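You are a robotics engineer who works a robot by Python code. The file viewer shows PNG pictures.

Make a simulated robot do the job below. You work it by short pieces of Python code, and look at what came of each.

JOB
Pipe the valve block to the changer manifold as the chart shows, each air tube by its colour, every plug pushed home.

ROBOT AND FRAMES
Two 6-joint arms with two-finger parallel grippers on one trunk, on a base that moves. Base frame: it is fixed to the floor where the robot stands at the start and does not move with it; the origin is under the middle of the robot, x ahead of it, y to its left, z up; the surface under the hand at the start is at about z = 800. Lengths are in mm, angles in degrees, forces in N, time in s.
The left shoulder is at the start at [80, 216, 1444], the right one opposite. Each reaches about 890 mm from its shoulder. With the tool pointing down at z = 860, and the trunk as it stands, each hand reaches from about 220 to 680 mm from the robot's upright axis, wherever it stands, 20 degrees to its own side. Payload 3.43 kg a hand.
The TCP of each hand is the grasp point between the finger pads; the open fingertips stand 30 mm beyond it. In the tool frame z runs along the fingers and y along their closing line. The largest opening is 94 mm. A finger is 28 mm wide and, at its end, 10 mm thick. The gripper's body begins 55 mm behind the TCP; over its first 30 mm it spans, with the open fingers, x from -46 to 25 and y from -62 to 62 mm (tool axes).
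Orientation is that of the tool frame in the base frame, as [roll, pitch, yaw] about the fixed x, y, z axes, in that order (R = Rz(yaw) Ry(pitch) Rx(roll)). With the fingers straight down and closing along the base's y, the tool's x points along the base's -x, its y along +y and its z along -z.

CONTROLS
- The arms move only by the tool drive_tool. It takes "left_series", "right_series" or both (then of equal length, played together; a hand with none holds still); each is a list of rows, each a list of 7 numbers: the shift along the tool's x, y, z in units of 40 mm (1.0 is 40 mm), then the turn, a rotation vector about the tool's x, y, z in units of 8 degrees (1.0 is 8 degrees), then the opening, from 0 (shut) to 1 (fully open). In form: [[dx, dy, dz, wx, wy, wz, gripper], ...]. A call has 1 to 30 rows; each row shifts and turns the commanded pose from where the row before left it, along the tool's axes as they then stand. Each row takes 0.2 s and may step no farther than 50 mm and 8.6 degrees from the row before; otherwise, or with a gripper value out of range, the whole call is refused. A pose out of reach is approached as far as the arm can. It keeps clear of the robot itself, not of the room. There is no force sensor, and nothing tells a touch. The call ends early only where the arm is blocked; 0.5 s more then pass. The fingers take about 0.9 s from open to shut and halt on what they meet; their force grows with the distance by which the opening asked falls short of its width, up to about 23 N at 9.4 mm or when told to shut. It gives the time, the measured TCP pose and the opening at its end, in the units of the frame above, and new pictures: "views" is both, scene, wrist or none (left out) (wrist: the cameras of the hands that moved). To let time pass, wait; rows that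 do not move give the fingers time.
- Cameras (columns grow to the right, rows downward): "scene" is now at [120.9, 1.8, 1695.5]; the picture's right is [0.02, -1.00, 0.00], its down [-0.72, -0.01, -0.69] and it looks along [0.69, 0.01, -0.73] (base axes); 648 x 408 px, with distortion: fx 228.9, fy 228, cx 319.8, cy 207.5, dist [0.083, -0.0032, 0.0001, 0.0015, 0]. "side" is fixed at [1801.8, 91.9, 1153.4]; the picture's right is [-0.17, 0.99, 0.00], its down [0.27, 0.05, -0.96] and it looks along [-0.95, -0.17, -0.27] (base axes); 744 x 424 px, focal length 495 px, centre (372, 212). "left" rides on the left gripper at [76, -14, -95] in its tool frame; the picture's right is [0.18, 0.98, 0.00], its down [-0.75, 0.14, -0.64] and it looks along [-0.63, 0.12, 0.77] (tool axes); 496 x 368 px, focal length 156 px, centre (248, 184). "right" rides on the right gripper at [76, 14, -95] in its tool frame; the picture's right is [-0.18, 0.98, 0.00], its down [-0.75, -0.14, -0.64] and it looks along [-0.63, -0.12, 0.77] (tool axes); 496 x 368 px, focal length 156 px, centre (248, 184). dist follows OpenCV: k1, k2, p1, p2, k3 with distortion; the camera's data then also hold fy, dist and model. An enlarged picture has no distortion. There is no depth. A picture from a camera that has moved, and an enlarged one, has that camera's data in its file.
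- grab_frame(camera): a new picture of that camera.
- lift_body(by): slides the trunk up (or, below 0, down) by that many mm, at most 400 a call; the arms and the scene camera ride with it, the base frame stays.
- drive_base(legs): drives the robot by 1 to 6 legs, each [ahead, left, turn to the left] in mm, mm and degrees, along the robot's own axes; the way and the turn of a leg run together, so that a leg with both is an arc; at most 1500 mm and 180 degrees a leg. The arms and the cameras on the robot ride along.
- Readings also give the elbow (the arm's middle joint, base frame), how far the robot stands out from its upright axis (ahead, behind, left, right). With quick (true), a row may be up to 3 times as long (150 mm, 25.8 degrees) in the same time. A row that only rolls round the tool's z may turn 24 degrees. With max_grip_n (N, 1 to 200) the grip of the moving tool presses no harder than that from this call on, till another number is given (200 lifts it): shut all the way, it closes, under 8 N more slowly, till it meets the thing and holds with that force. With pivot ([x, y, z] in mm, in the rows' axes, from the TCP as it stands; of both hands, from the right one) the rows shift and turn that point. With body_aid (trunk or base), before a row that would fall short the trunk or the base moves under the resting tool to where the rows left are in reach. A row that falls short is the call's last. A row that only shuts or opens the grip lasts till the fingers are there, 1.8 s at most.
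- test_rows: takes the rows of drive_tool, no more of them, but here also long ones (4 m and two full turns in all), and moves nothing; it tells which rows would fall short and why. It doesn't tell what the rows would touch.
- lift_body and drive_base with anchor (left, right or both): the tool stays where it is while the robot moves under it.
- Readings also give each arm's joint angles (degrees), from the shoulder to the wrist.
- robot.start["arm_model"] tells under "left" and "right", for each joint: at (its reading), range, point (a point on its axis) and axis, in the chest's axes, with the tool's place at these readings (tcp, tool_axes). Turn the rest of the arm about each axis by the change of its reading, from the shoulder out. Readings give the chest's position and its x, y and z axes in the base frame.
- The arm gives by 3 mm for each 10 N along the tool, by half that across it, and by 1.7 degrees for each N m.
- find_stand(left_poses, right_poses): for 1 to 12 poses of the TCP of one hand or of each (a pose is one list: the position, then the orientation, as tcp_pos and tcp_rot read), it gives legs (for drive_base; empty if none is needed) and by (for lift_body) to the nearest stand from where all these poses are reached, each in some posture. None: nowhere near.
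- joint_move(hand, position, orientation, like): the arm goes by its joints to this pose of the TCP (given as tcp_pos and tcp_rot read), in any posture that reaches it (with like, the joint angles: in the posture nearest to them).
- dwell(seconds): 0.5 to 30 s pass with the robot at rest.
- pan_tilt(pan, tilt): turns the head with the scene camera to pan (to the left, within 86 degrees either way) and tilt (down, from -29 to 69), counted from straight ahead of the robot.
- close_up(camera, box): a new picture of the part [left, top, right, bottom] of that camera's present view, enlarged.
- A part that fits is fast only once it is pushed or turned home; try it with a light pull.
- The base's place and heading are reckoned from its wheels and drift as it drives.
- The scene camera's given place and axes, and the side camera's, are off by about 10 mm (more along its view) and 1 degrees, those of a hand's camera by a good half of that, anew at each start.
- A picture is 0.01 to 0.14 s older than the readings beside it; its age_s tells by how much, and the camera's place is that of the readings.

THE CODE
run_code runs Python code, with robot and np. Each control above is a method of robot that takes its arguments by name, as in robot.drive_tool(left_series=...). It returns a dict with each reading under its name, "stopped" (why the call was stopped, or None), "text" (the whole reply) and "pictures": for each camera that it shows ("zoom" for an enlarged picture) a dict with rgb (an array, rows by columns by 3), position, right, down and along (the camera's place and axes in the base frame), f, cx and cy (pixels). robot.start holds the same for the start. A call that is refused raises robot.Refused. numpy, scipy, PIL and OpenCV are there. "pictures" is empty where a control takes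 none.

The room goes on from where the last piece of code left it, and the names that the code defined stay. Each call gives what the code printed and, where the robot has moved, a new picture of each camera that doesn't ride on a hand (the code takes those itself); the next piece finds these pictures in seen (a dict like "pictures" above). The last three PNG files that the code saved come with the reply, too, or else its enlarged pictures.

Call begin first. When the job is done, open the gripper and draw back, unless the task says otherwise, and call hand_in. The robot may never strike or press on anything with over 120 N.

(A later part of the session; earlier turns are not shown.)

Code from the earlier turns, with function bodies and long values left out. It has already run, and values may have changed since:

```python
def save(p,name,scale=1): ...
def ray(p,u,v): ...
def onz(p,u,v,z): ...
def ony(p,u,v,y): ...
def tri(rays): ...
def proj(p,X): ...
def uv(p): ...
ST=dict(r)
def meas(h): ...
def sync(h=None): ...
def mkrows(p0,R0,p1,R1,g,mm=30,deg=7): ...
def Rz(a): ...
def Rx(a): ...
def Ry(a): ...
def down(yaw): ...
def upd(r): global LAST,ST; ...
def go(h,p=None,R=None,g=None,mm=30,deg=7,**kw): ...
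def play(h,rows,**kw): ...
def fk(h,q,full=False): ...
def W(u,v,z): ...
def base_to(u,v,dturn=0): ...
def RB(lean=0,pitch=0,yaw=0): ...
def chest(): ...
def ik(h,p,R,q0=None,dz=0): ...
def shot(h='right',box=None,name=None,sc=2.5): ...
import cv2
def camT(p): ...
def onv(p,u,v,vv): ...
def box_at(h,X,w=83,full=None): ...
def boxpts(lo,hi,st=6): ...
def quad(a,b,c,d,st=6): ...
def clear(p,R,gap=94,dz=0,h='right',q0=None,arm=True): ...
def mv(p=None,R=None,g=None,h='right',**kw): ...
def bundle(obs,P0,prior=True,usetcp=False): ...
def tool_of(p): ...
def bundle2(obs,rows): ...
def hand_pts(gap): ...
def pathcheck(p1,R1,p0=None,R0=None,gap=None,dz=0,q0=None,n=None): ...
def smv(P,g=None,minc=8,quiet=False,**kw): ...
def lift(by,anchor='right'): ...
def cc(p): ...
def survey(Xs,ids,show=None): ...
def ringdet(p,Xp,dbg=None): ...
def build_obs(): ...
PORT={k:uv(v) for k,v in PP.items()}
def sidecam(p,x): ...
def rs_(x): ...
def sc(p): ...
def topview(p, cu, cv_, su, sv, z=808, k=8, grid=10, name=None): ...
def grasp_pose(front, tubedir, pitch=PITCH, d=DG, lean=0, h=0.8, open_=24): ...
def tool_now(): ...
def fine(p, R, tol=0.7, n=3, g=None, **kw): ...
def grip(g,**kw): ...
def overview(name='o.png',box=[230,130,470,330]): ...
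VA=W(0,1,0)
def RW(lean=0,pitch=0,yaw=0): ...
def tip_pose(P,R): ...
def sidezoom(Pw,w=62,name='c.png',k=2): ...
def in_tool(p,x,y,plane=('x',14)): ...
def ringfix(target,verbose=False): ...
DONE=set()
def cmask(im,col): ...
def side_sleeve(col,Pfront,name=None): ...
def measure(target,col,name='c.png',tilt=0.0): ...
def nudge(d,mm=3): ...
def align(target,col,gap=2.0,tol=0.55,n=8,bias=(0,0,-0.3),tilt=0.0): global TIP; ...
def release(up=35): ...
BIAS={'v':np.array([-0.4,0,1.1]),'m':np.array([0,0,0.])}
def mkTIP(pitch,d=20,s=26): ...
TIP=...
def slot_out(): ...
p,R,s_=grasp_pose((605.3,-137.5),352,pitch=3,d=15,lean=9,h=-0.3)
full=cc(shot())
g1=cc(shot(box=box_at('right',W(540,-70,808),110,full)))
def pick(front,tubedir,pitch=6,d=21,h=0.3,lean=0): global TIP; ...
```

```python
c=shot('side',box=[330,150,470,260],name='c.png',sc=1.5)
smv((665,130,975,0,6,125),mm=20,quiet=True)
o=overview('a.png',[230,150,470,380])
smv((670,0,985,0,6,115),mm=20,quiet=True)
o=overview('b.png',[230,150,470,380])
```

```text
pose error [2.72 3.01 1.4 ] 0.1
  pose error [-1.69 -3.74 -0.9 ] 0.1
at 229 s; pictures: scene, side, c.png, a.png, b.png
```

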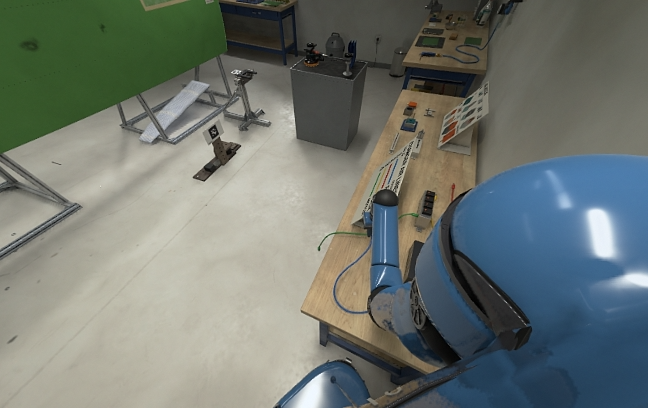

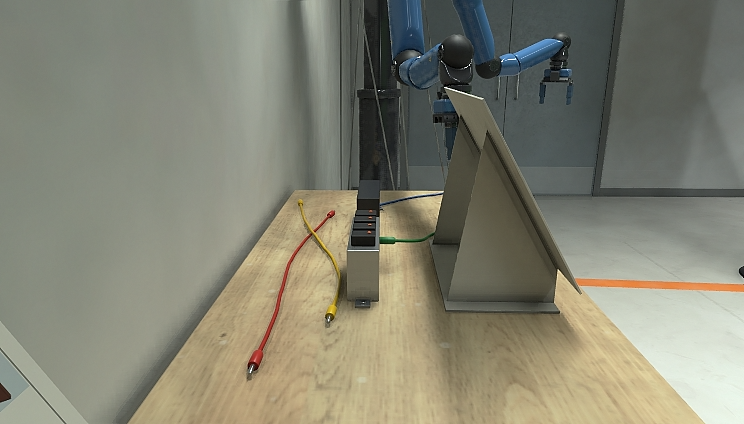

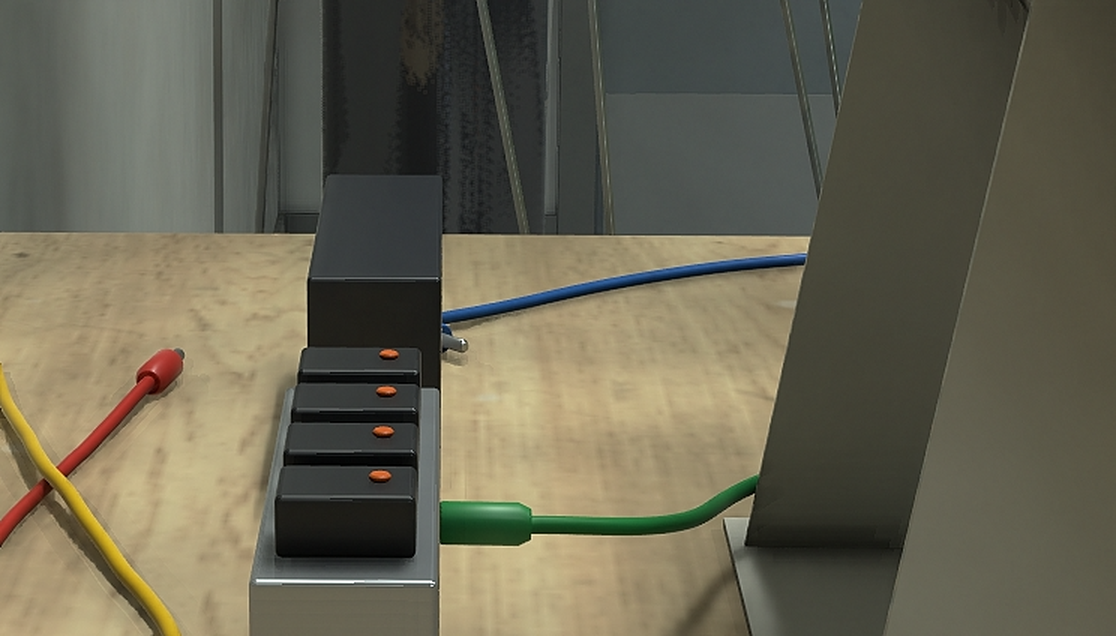

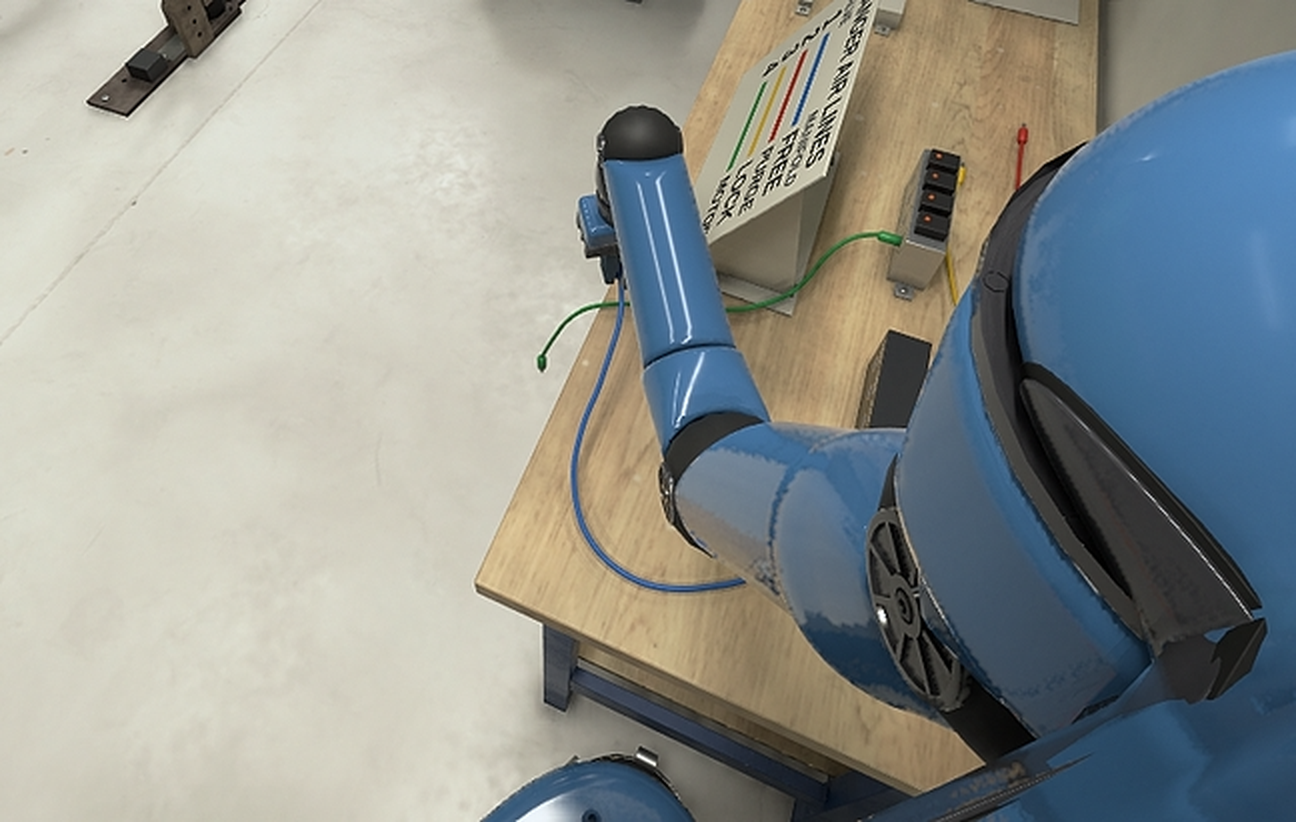

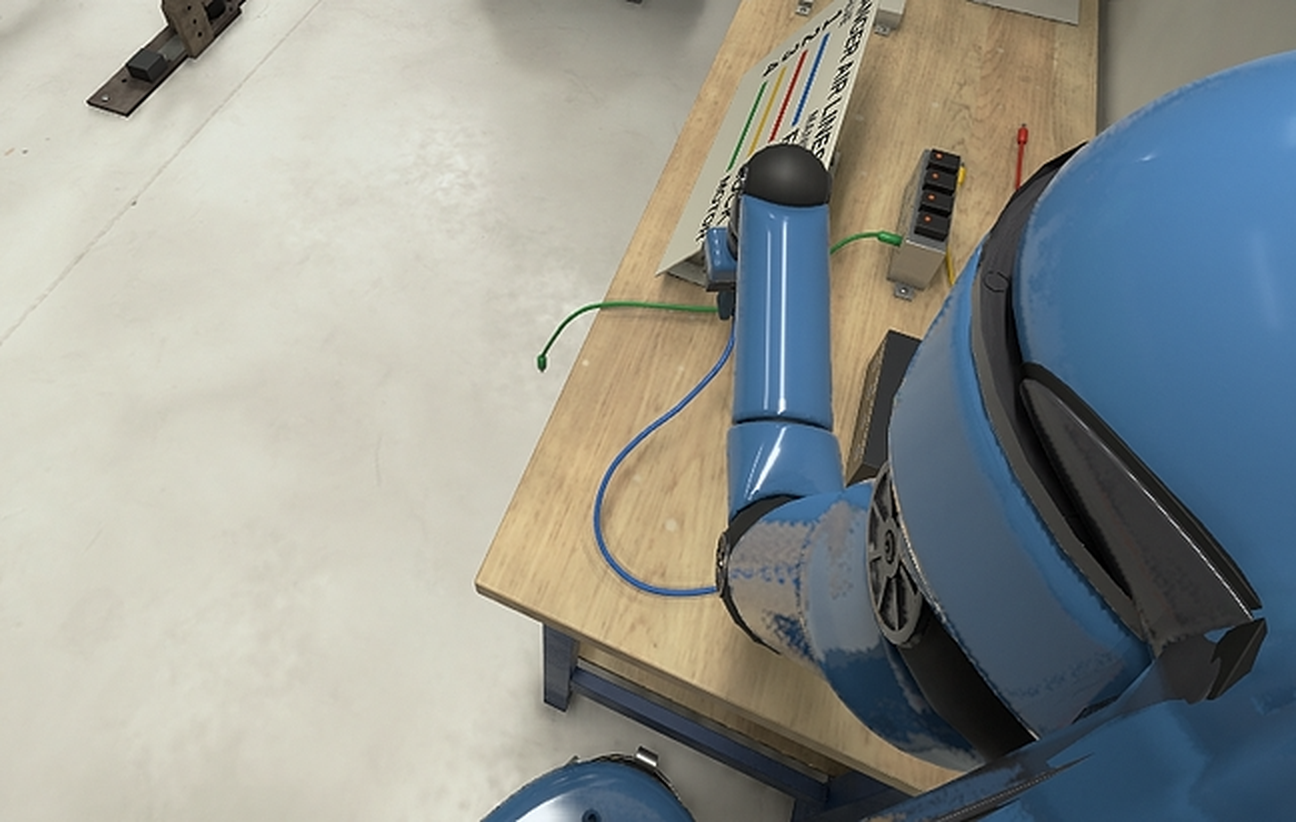

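```python
smv((700,-135,965,0,6,100),mm=20,quiet=True);lift(-60)
smv((860,-150,945,RW(20,6,90)),mm=20,quiet=True)
o=overview('a.png',[230,150,470,380])
lift(-150)
smv((950,-145,945,RW(20,6,90)),mm=20,quiet=True)
lift(-180)
smv((1010,-140,930,RW(26,6,70)),mm=15,quiet=True)
upd(robot.pan_tilt(pan=-35,tilt=40))
o=overview('b.png',[200,130,470,380])
c=shot('side',box=[330,130,500,330],name='c.png',sc=1.5)
```

```text
chest [27.7, -80.5, 1444.9] [ 701.31 -132.61  963.8 ] None [60.6, 14.2, 0.0, 94.2, 1.3, -102.4, -11.3]
chest [26.5, -82.1, 1296.9] [ 861.2  -152.12  943.2 ] None [61.7, 33.4, 0.0, 84.3, 1.0, -91.7, -2.4]
chest [28.1, -80.1, 1114.9] [ 947.59 -146.22  946.9 ] None [61.0, 61.8, 0.0, 63.8, 1.1, -99.8, -1.4]
at 247 s; pictures: scene, side, a.png, b.png, c.png
```

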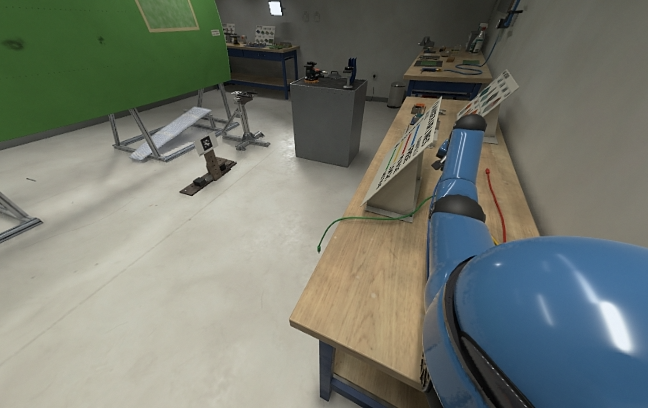

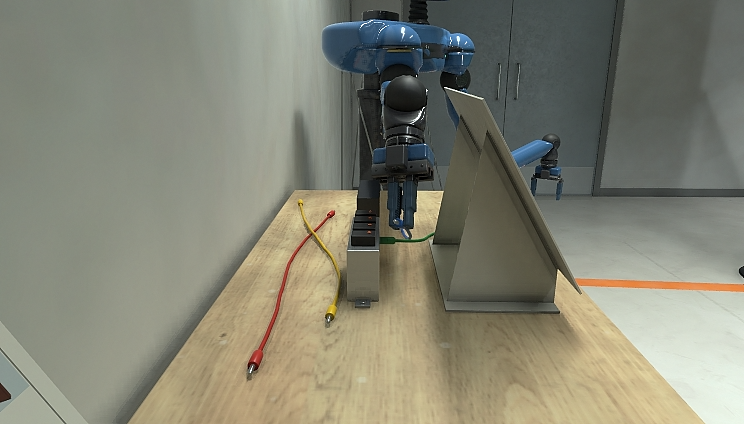

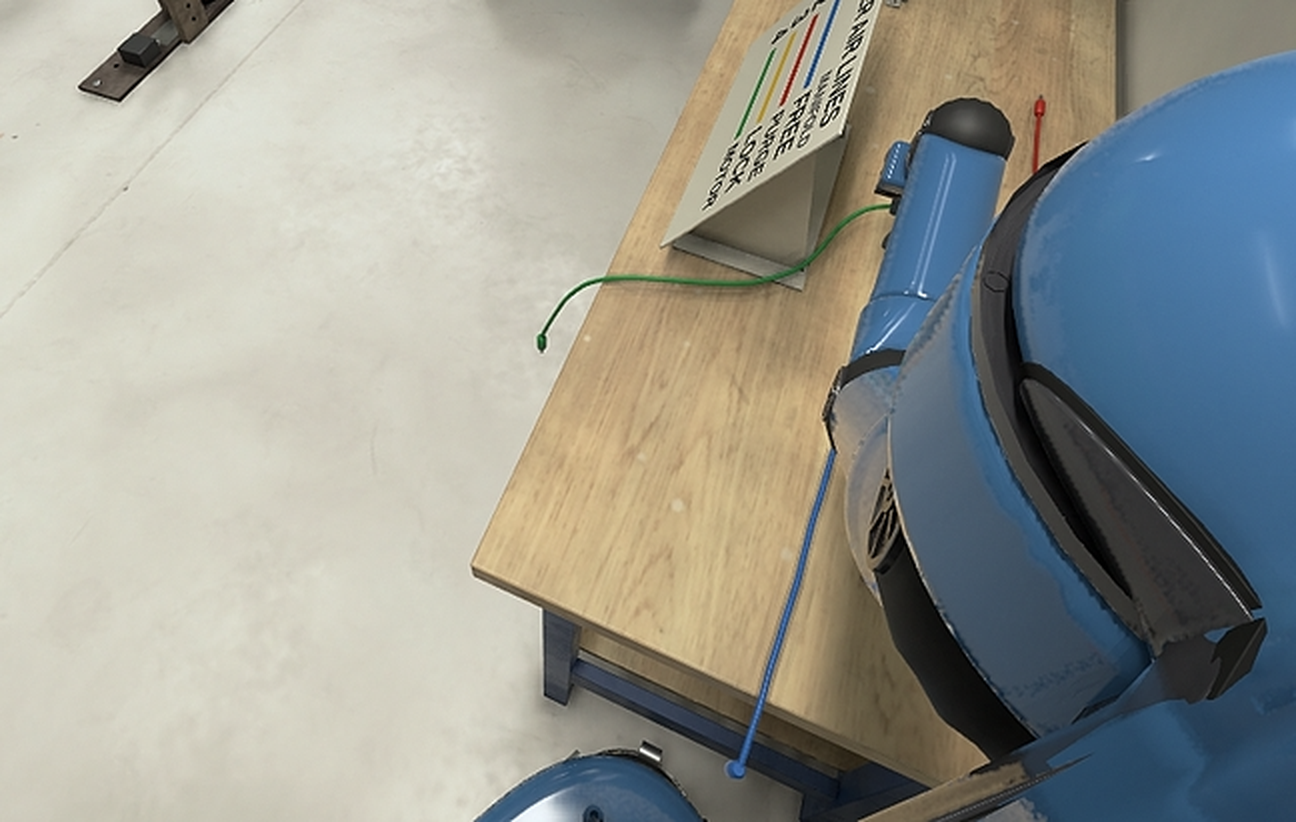

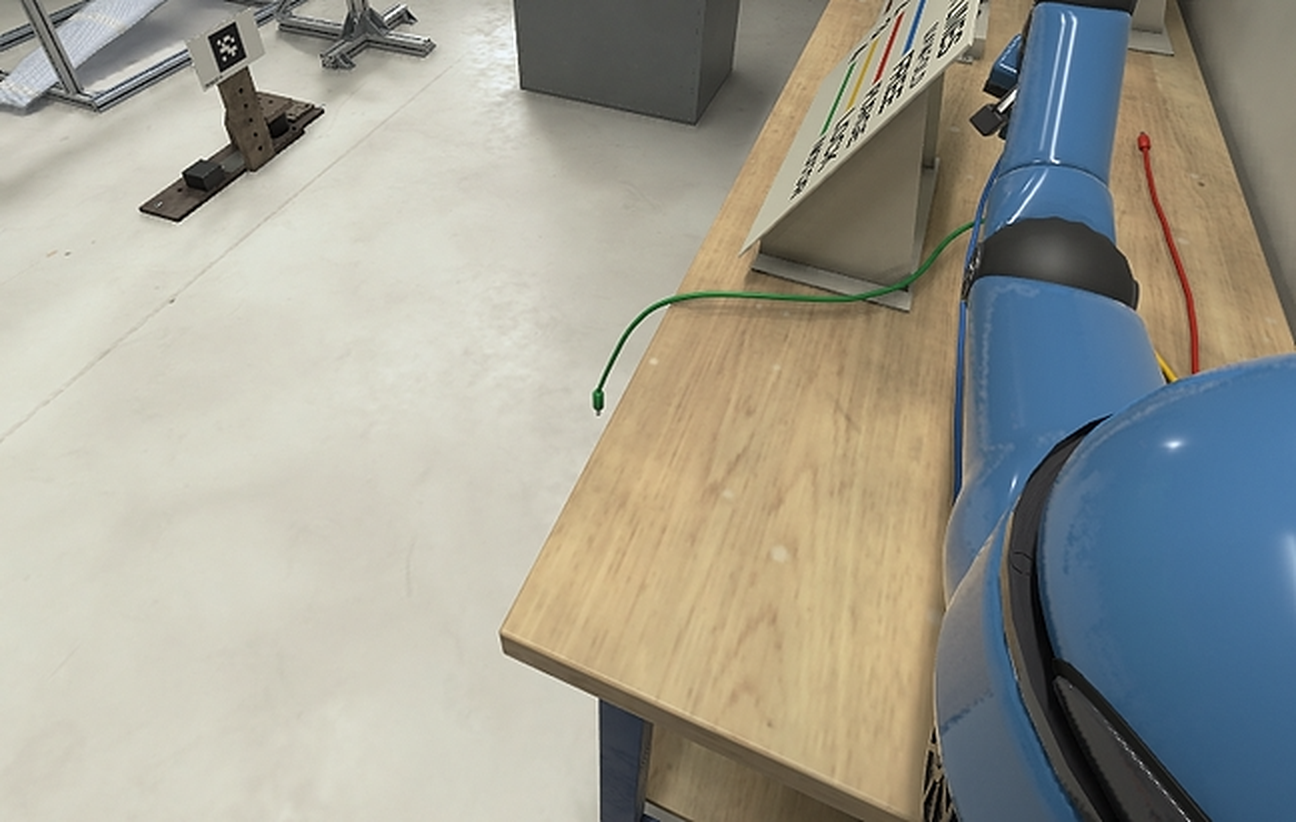

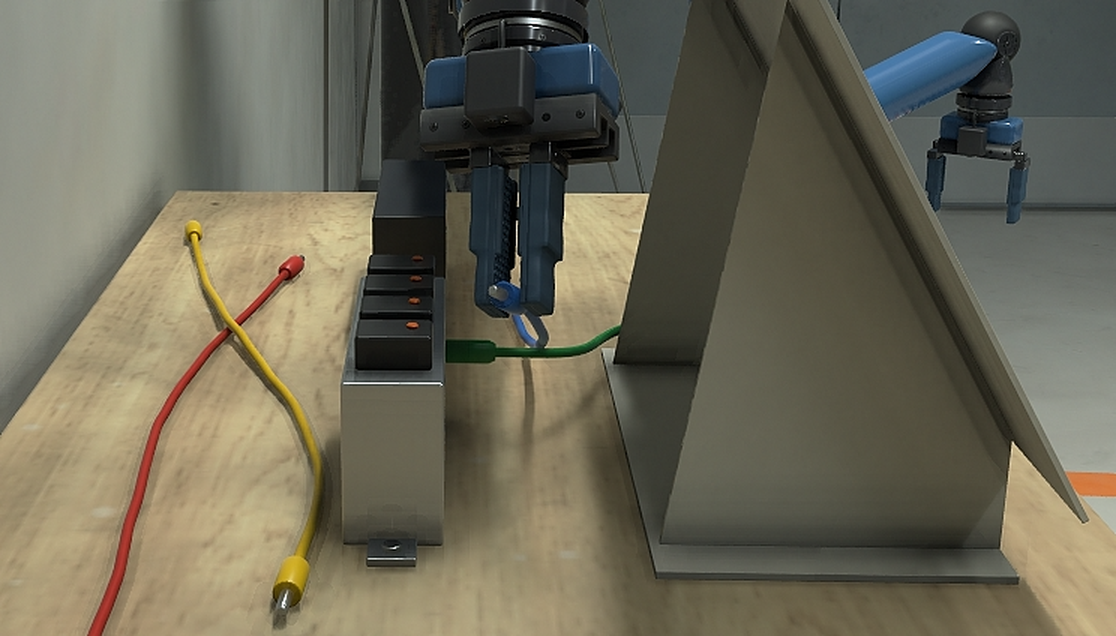

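```python
print(TIP)
R=RW(37,6,0);p=tip_pose(PORT['v3']+[0,10,1],R)
smv((1020,-130,910,RW(31,6,30)),mm=15)
lift(-65)
smv((1030,-126,895,RW(35,6,5)),mm=12)
smv((*uv(p),R),mm=8)
e,t=measure('v3','blue');a=shot(name='a.png',sc=2)
```

```text
[-37.49   0.    28.3 ]
[1019.24 -128.85  909.3 ] {'chart': 28, 'man': 83, 'valve': 21, 'table': 73, 'wall': 266} [57.7, 68.1, 0.0, 40.3, -6.4, -74.6, 63.0]
chest [29.5, -80.6, 1048.0] [1019.11 -129.04  909.8 ] None [57.7, 73.7, 0.0, 40.6, -6.3, -80.5, 62.1]
[1027.67 -126.6   893.2 ] {'chart': 21, 'man': 56, 'valve': 28, 'table': 59, 'wall': 277} [57.2, 73.4, 0.0, 37.3, -7.6, -75.2, 88.6]
[1043.26 -125.25  869.1 ] {'chart': 29, 'man': 55, 'valve': 18, 'table': 34, 'wall': 278} [57.2, 76.4, 0.0, 26.4, -7.7, -66.2, 94.6]
tip-port [ 2.92 11.2   1.86] rings [] ey 0 dia 13.3 tip in tool [-37.02   0.79  28.3 ] tool [1043.32 -125.58  869.36]
at 256 s; pictures: scene, side, c.png, a.png
```

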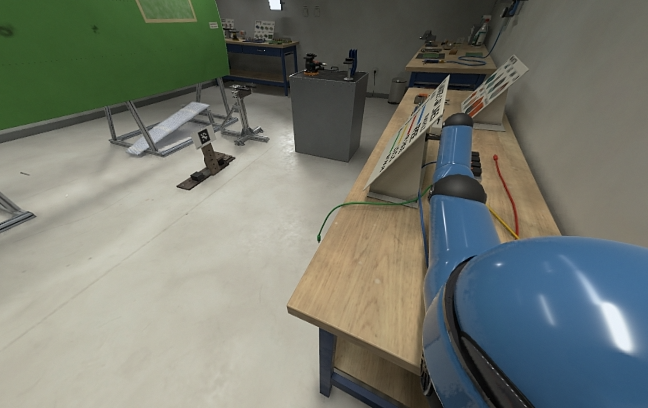

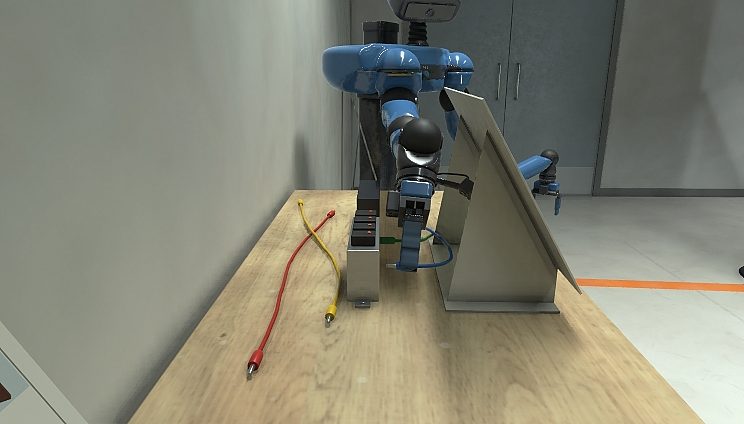

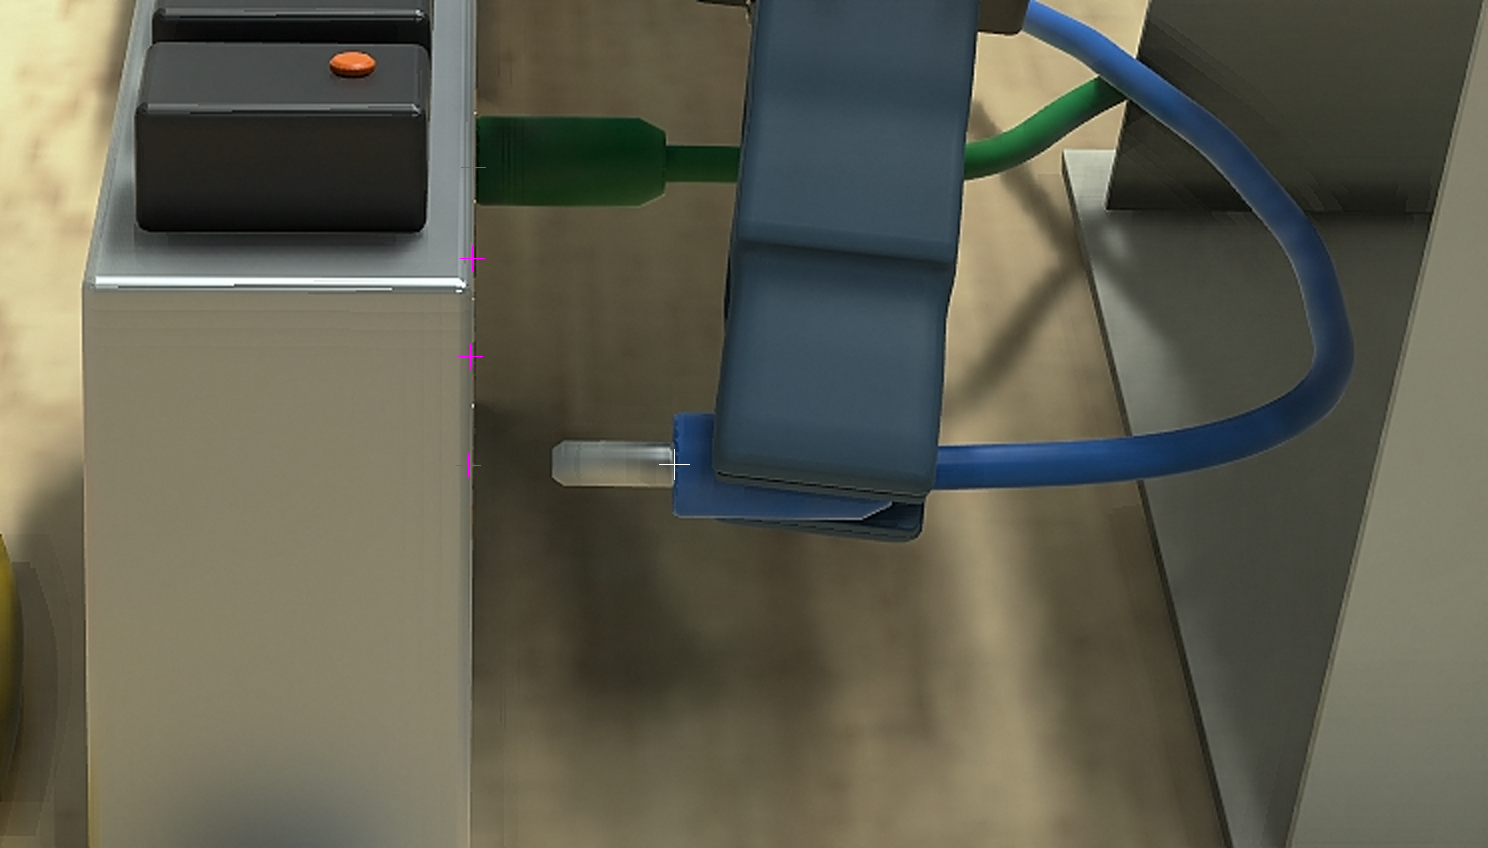

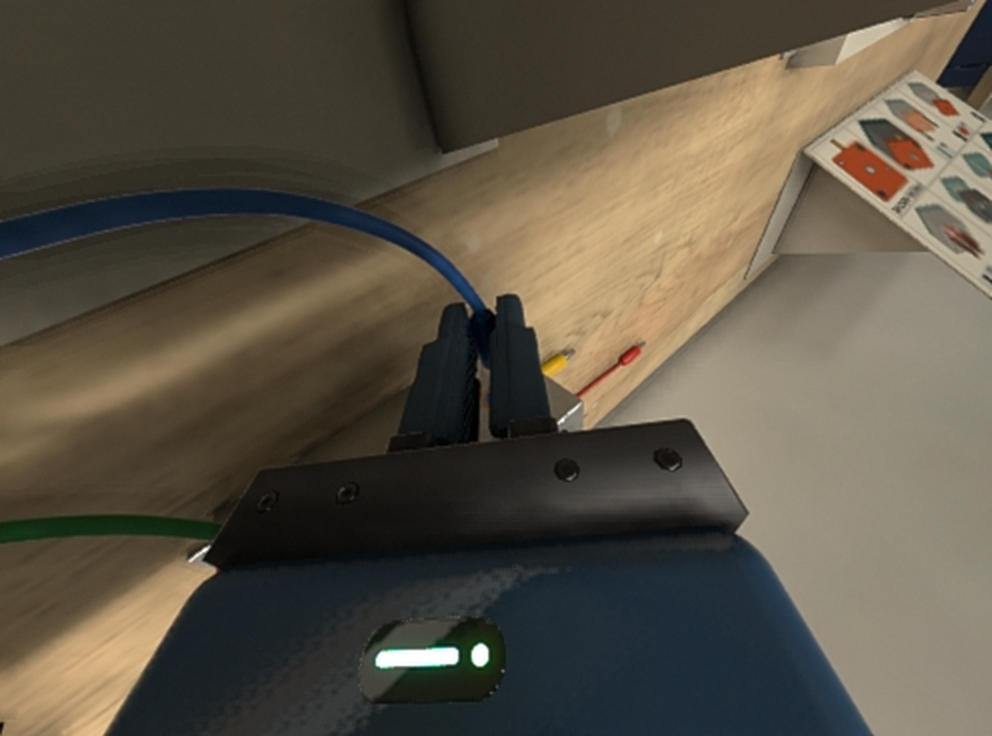

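```python
def slit(target,name='a.png'):
    full=cc(shot());p=cc(shot(box=box_at('right',W(*PORT[target])+np.array([0,0,5]),83,full)))
    k=3;im=cv2.resize(np.clip(p['rgb'].astype(float)*1.5,0,255).astype(np.uint8),None,fx=k,fy=k,interpolation=cv2.INTER_CUBIC)
    for key in PORT:
        if key[0]!=target[0]: continue
        for r_,n_ in((10.95,6),(7.6,40)):
            pts=np.array([proj(p,W(*(PORT[key]+[r_*np.cos(a),0,r_*np.sin(a)])))*k for a in np.arange(n_)*2*np.pi/n_])
            cv2.polylines(im,[pts.astype(np.int32)],True,(255,0,255),1)
    print('px per mm',p['f']*k/((W(*PORT[target])-p['position'])@p['along']))
    save(im,name)
print(align('v3','blue',gap=2.5,bias=BIAS['v']))
slit('v3')
```

```text
tip-port [ 2.85 11.19  1.83] rings [] ey 0 dia 13.3 tip in tool [-37.03   0.79  28.27] tool [1043.26 -125.58  869.31]
tip-port [-0.84  5.24  1.41] rings [] ey 0 dia 13.3 tip in tool [-37.36   0.8   28.31] tool [1039.58 -131.21  868.93]
tip-port [0.25 2.19 1.2 ] rings [] ey 0 dia 13.3 tip in tool [-36.66   0.77  28.39] tool [1040.56 -134.93  868.8 ]
tip-port [0.57 3.11 0.95] rings [] ey 0 dia 13.4 tip in tool [-37.01   0.78  28.68] tool [1040.76 -133.61  868.73]
tip-port [-2.45  2.37  0.38] rings [] ey 0 dia 13.3 tip in tool [-36.66   0.77  28.48] tool [1037.81 -134.73  868.02]
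tip-port [0.57 3.32 1.35] rings [] ey 0 dia 13.3 tip in tool [-36.53   0.78  28.13] tool [1041.05 -133.96  868.76]
tip-port [-0.08  2.12  1.07] rings [] ey 0 dia 13.3 tip in tool [-36.73   0.78  29.03] tool [1039.88 -134.85  869.14]
True
px per mm 16.234267704937523
at 264 s; pictures: scene, side, c.png, a.png
```

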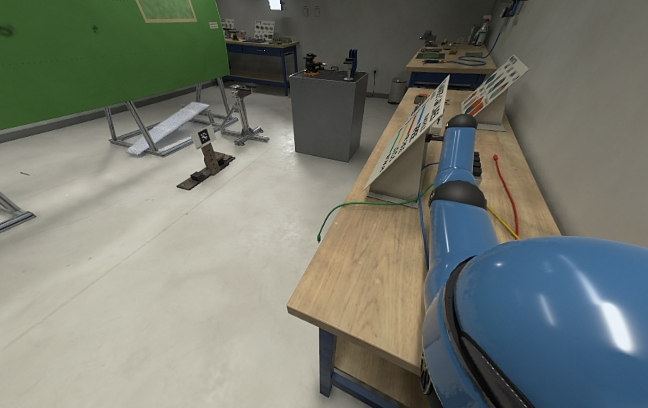

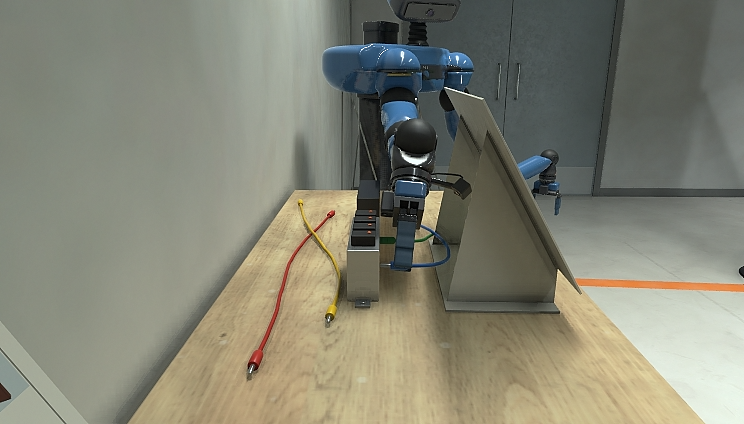

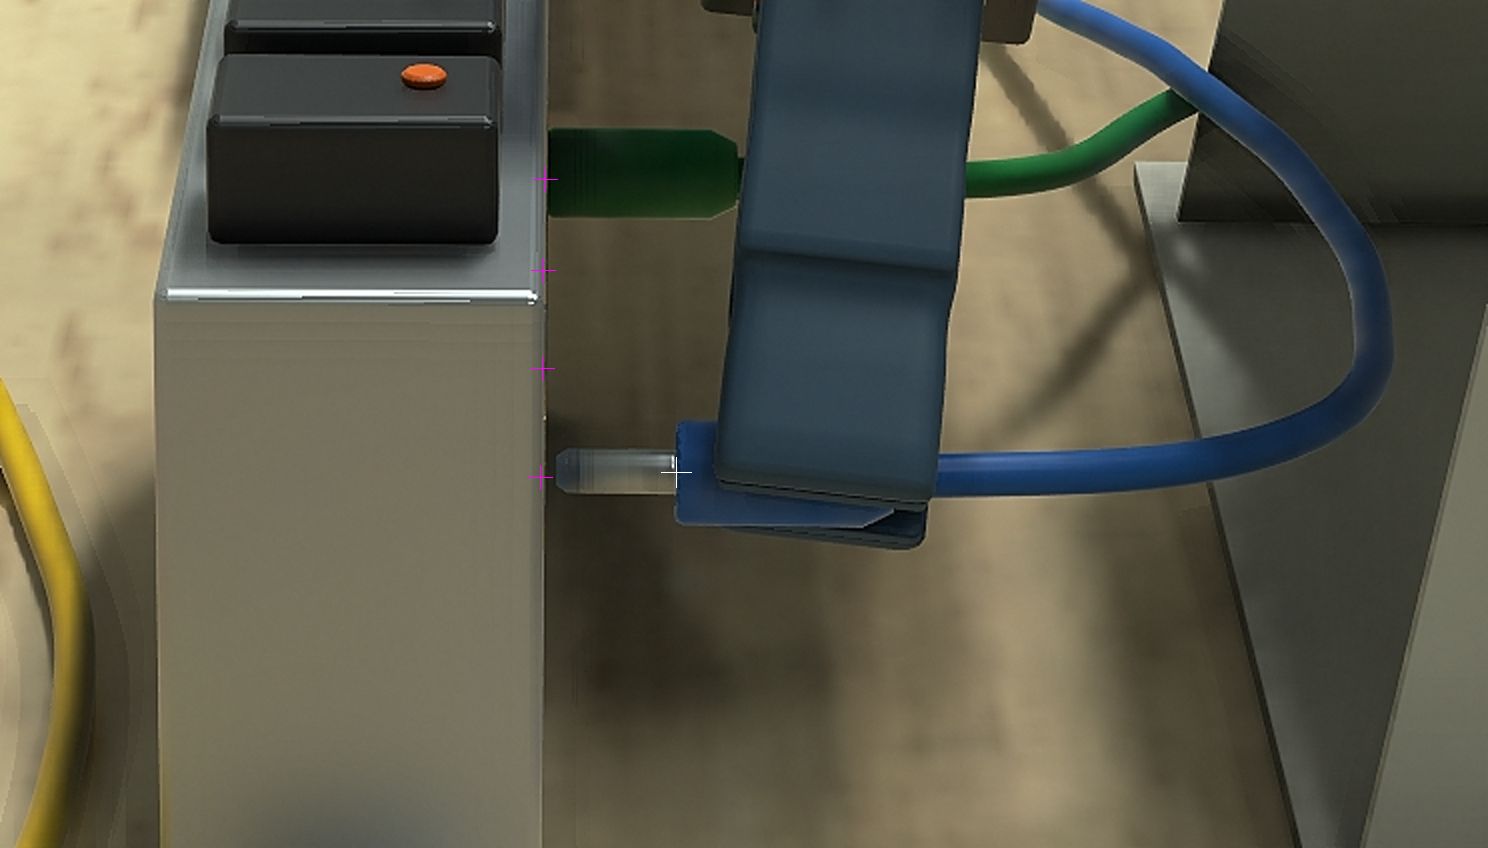

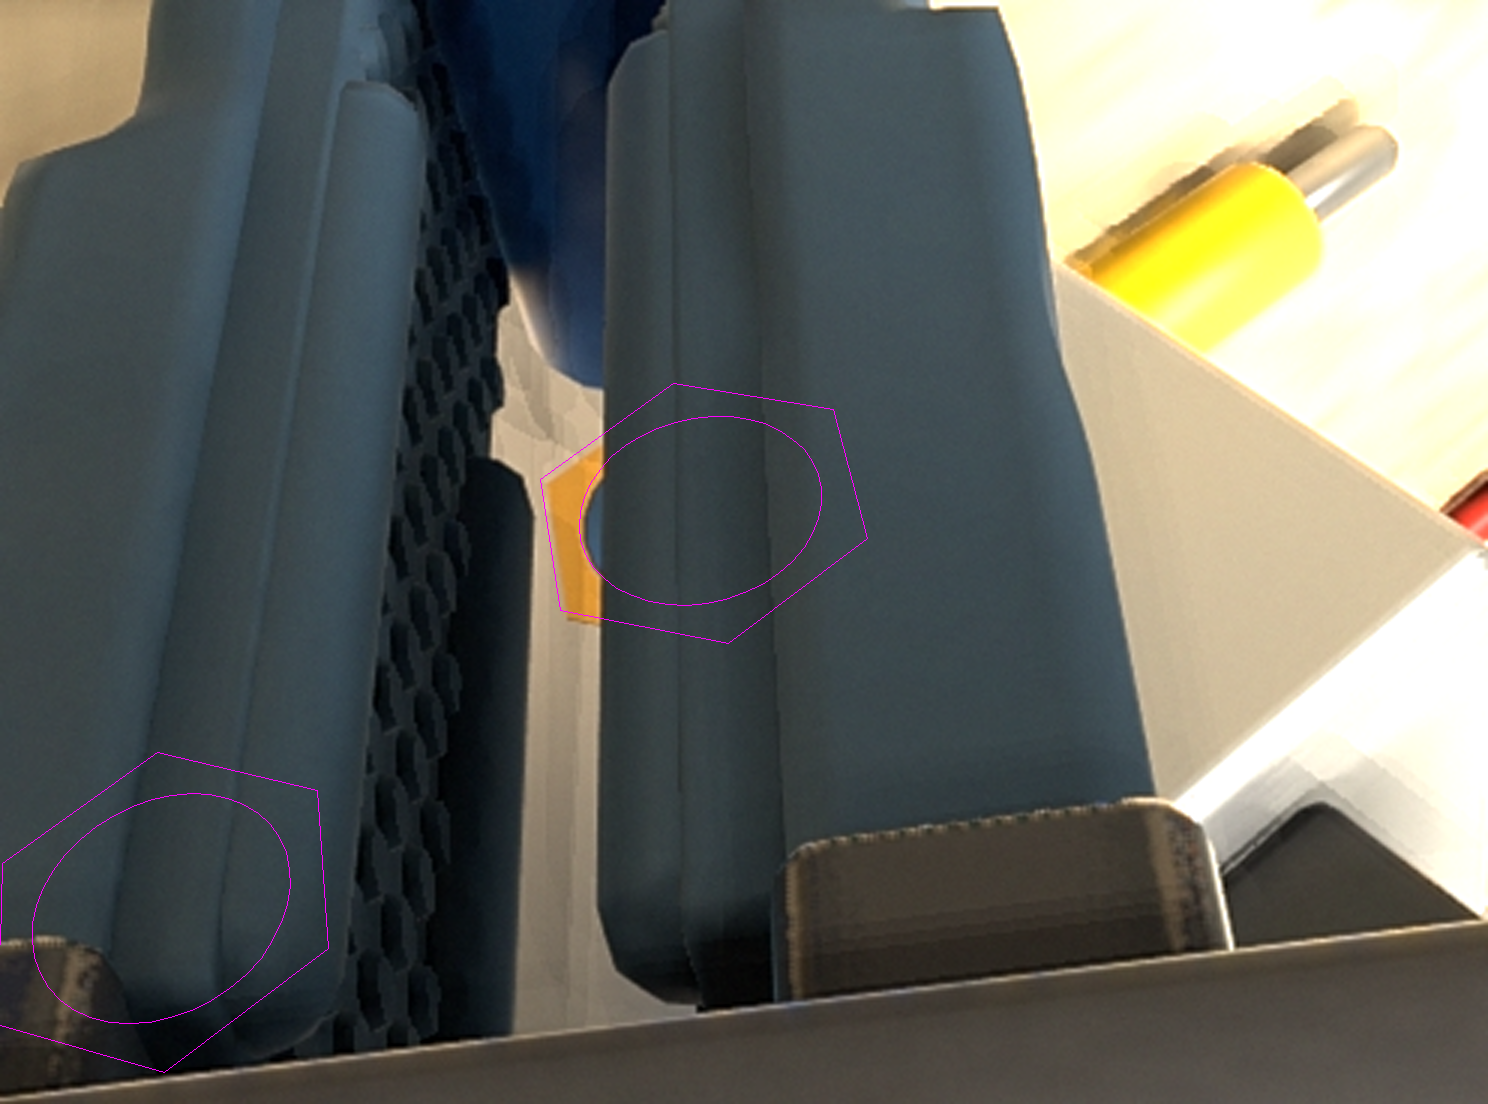

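```python
nudge([0,-7,0],mm=1.5);e,t=measure('v3','blue')
if e[1]<-3:
    nudge([0,-6,0],mm=1.5);e,t=measure('v3','blue')
pt,Rt=tool_now();print(clear(pt,Rt,14),clear(pt-VA*6,Rt,14))
b=sidezoom(W(1000,-180,895),124,'b.png')
```

```text
tip-port [-0.53 -3.79  1.09] rings [] ey 0 dia 13.3 tip in tool [-37.48   0.76  28.79] tool [1039.44 -140.16  869.  ]
tip-port [-0.16 -8.94  1.43] rings [] ey 0 dia 13.3 tip in tool [-37.11   0.77  28.04] tool [1040.24 -145.77  868.86]
{'q': [59, 74, 31, -6, -68, 92], 'ikerr': 0.0, 'chart': 50, 'man': 52, 'valve': 5, 'table': 34, 'wall': 276} {'q': [60, 74, 31, -6, -68, 92], 'ikerr': 0.0, 'chart': 55, 'man': 51, 'valve': 5, 'table': 34, 'wall': 270}
at 267 s; pictures: scene, side, c.png, b.png
```

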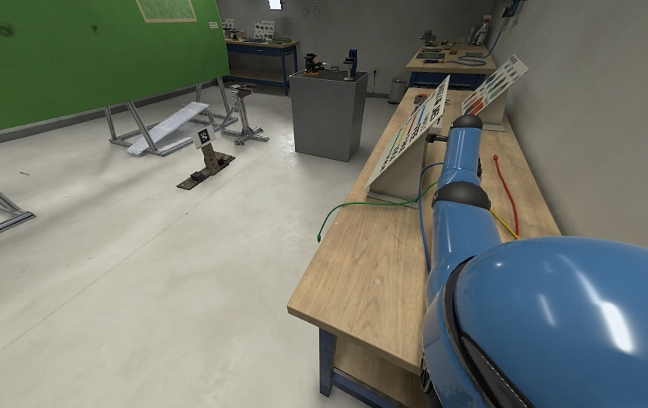

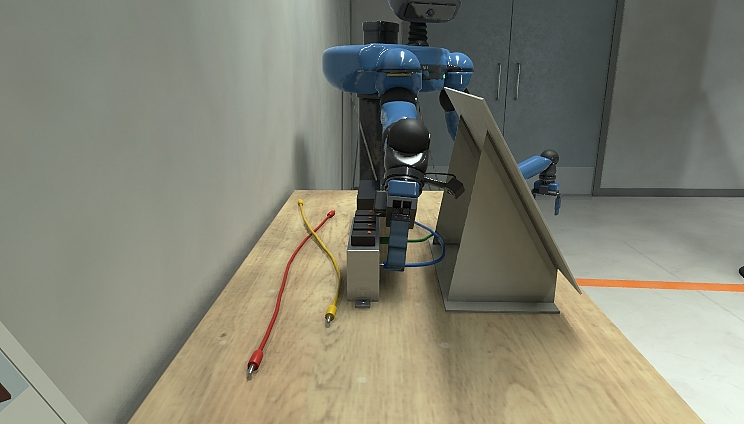

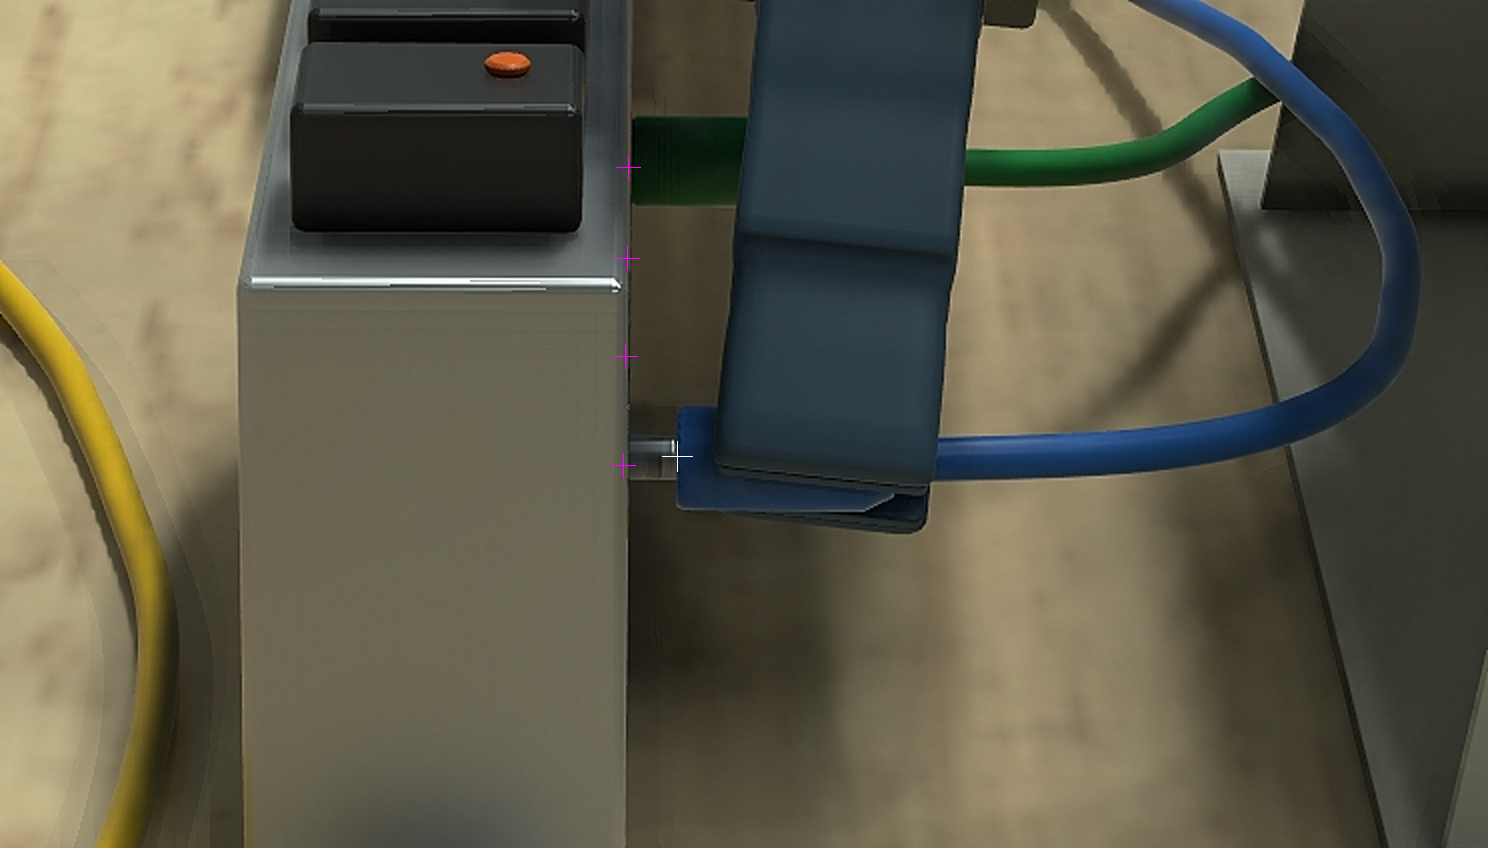

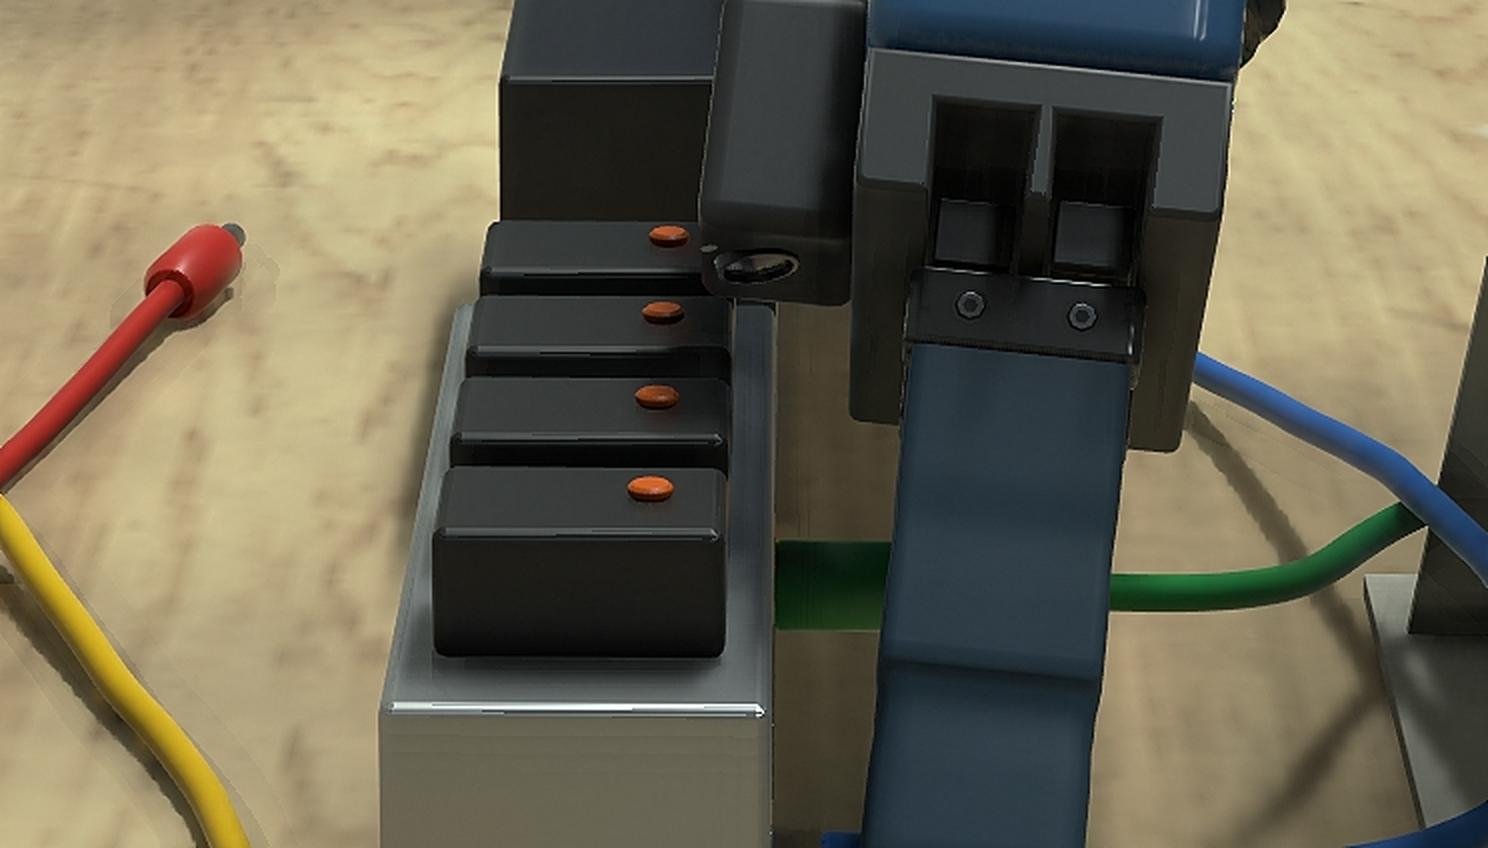

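```python
def home(target,col,e0,maxdefl=11):
    cmd=e0;e=[0,e0,0];x0=TIP[0]
    while e[1]>-15.2:
        if e[1]-(cmd-3)>maxdefl: print('too much resistance');return None
        nudge([0,-3,0],mm=1.0);cmd-=3;e,t=measure(target,col)
        if t[0]-x0>2.5: print('slipping');return None
    nudge([0,-1,0],mm=1.0);cmd-=1;e,t=measure(target,col);d0=e[1]
    back=(d0-cmd)+2.8
    nudge([0,back,0],mm=1.0);e,t=measure(target,col)
    print('depth pushed',d0,'after pull',e[1])
    nudge([0,-2.6,0],mm=1.0)
    return e[1]<-15.2
ok=home('v3','blue',e[1]);print(ok)
if ok:
    release();DONE.add('v3')
    c=sidezoom(W(1000,-150,850),124,'b.png',1.5)
    o=overview('a.png',[200,130,470,380])
```

```text
tip-port [-0.74 -9.64  1.18] rings [] ey 0 dia 13.3 tip in tool [-36.61   0.77  28.57] tool [1039.29 -146.98  869.18]
tip-port [  0.14 -10.38   1.53] rings [] ey 0 dia 13.3 tip in tool [-37.21   0.75  28.51] tool [1040.13 -147.2   869.48]
tip-port [ -0.41 -11.27   1.55] rings [] ey 0 dia 13.3 tip in tool [-36.7    0.74  28.2 ] tool [1039.6  -148.77  869.47]
tip-port [ -0.38 -15.33   1.24] rings [] ey 0 dia 13.3 tip in tool [-37.33   0.76  28.  ] tool [1039.91 -152.1   868.81]
tip-port [ -0.43 -15.33   1.22] rings [] ey 0 dia 13.3 tip in tool [-37.39   0.78  27.91] tool [1039.92 -152.09  868.79]
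tip-port [ -0.2  -15.31   1.31] rings [] ey 0 dia 13.3 tip in tool [-36.93   0.81  28.61] tool [1039.94 -152.24  869.22]
depth pushed -15.33247702526208 after pull -15.312807441188227
True
gap 23.6
  pose error [-1.06  2.48 -3.  ] 0.1
at 276 s; pictures: scene, side, c.png, b.png, a.png
```

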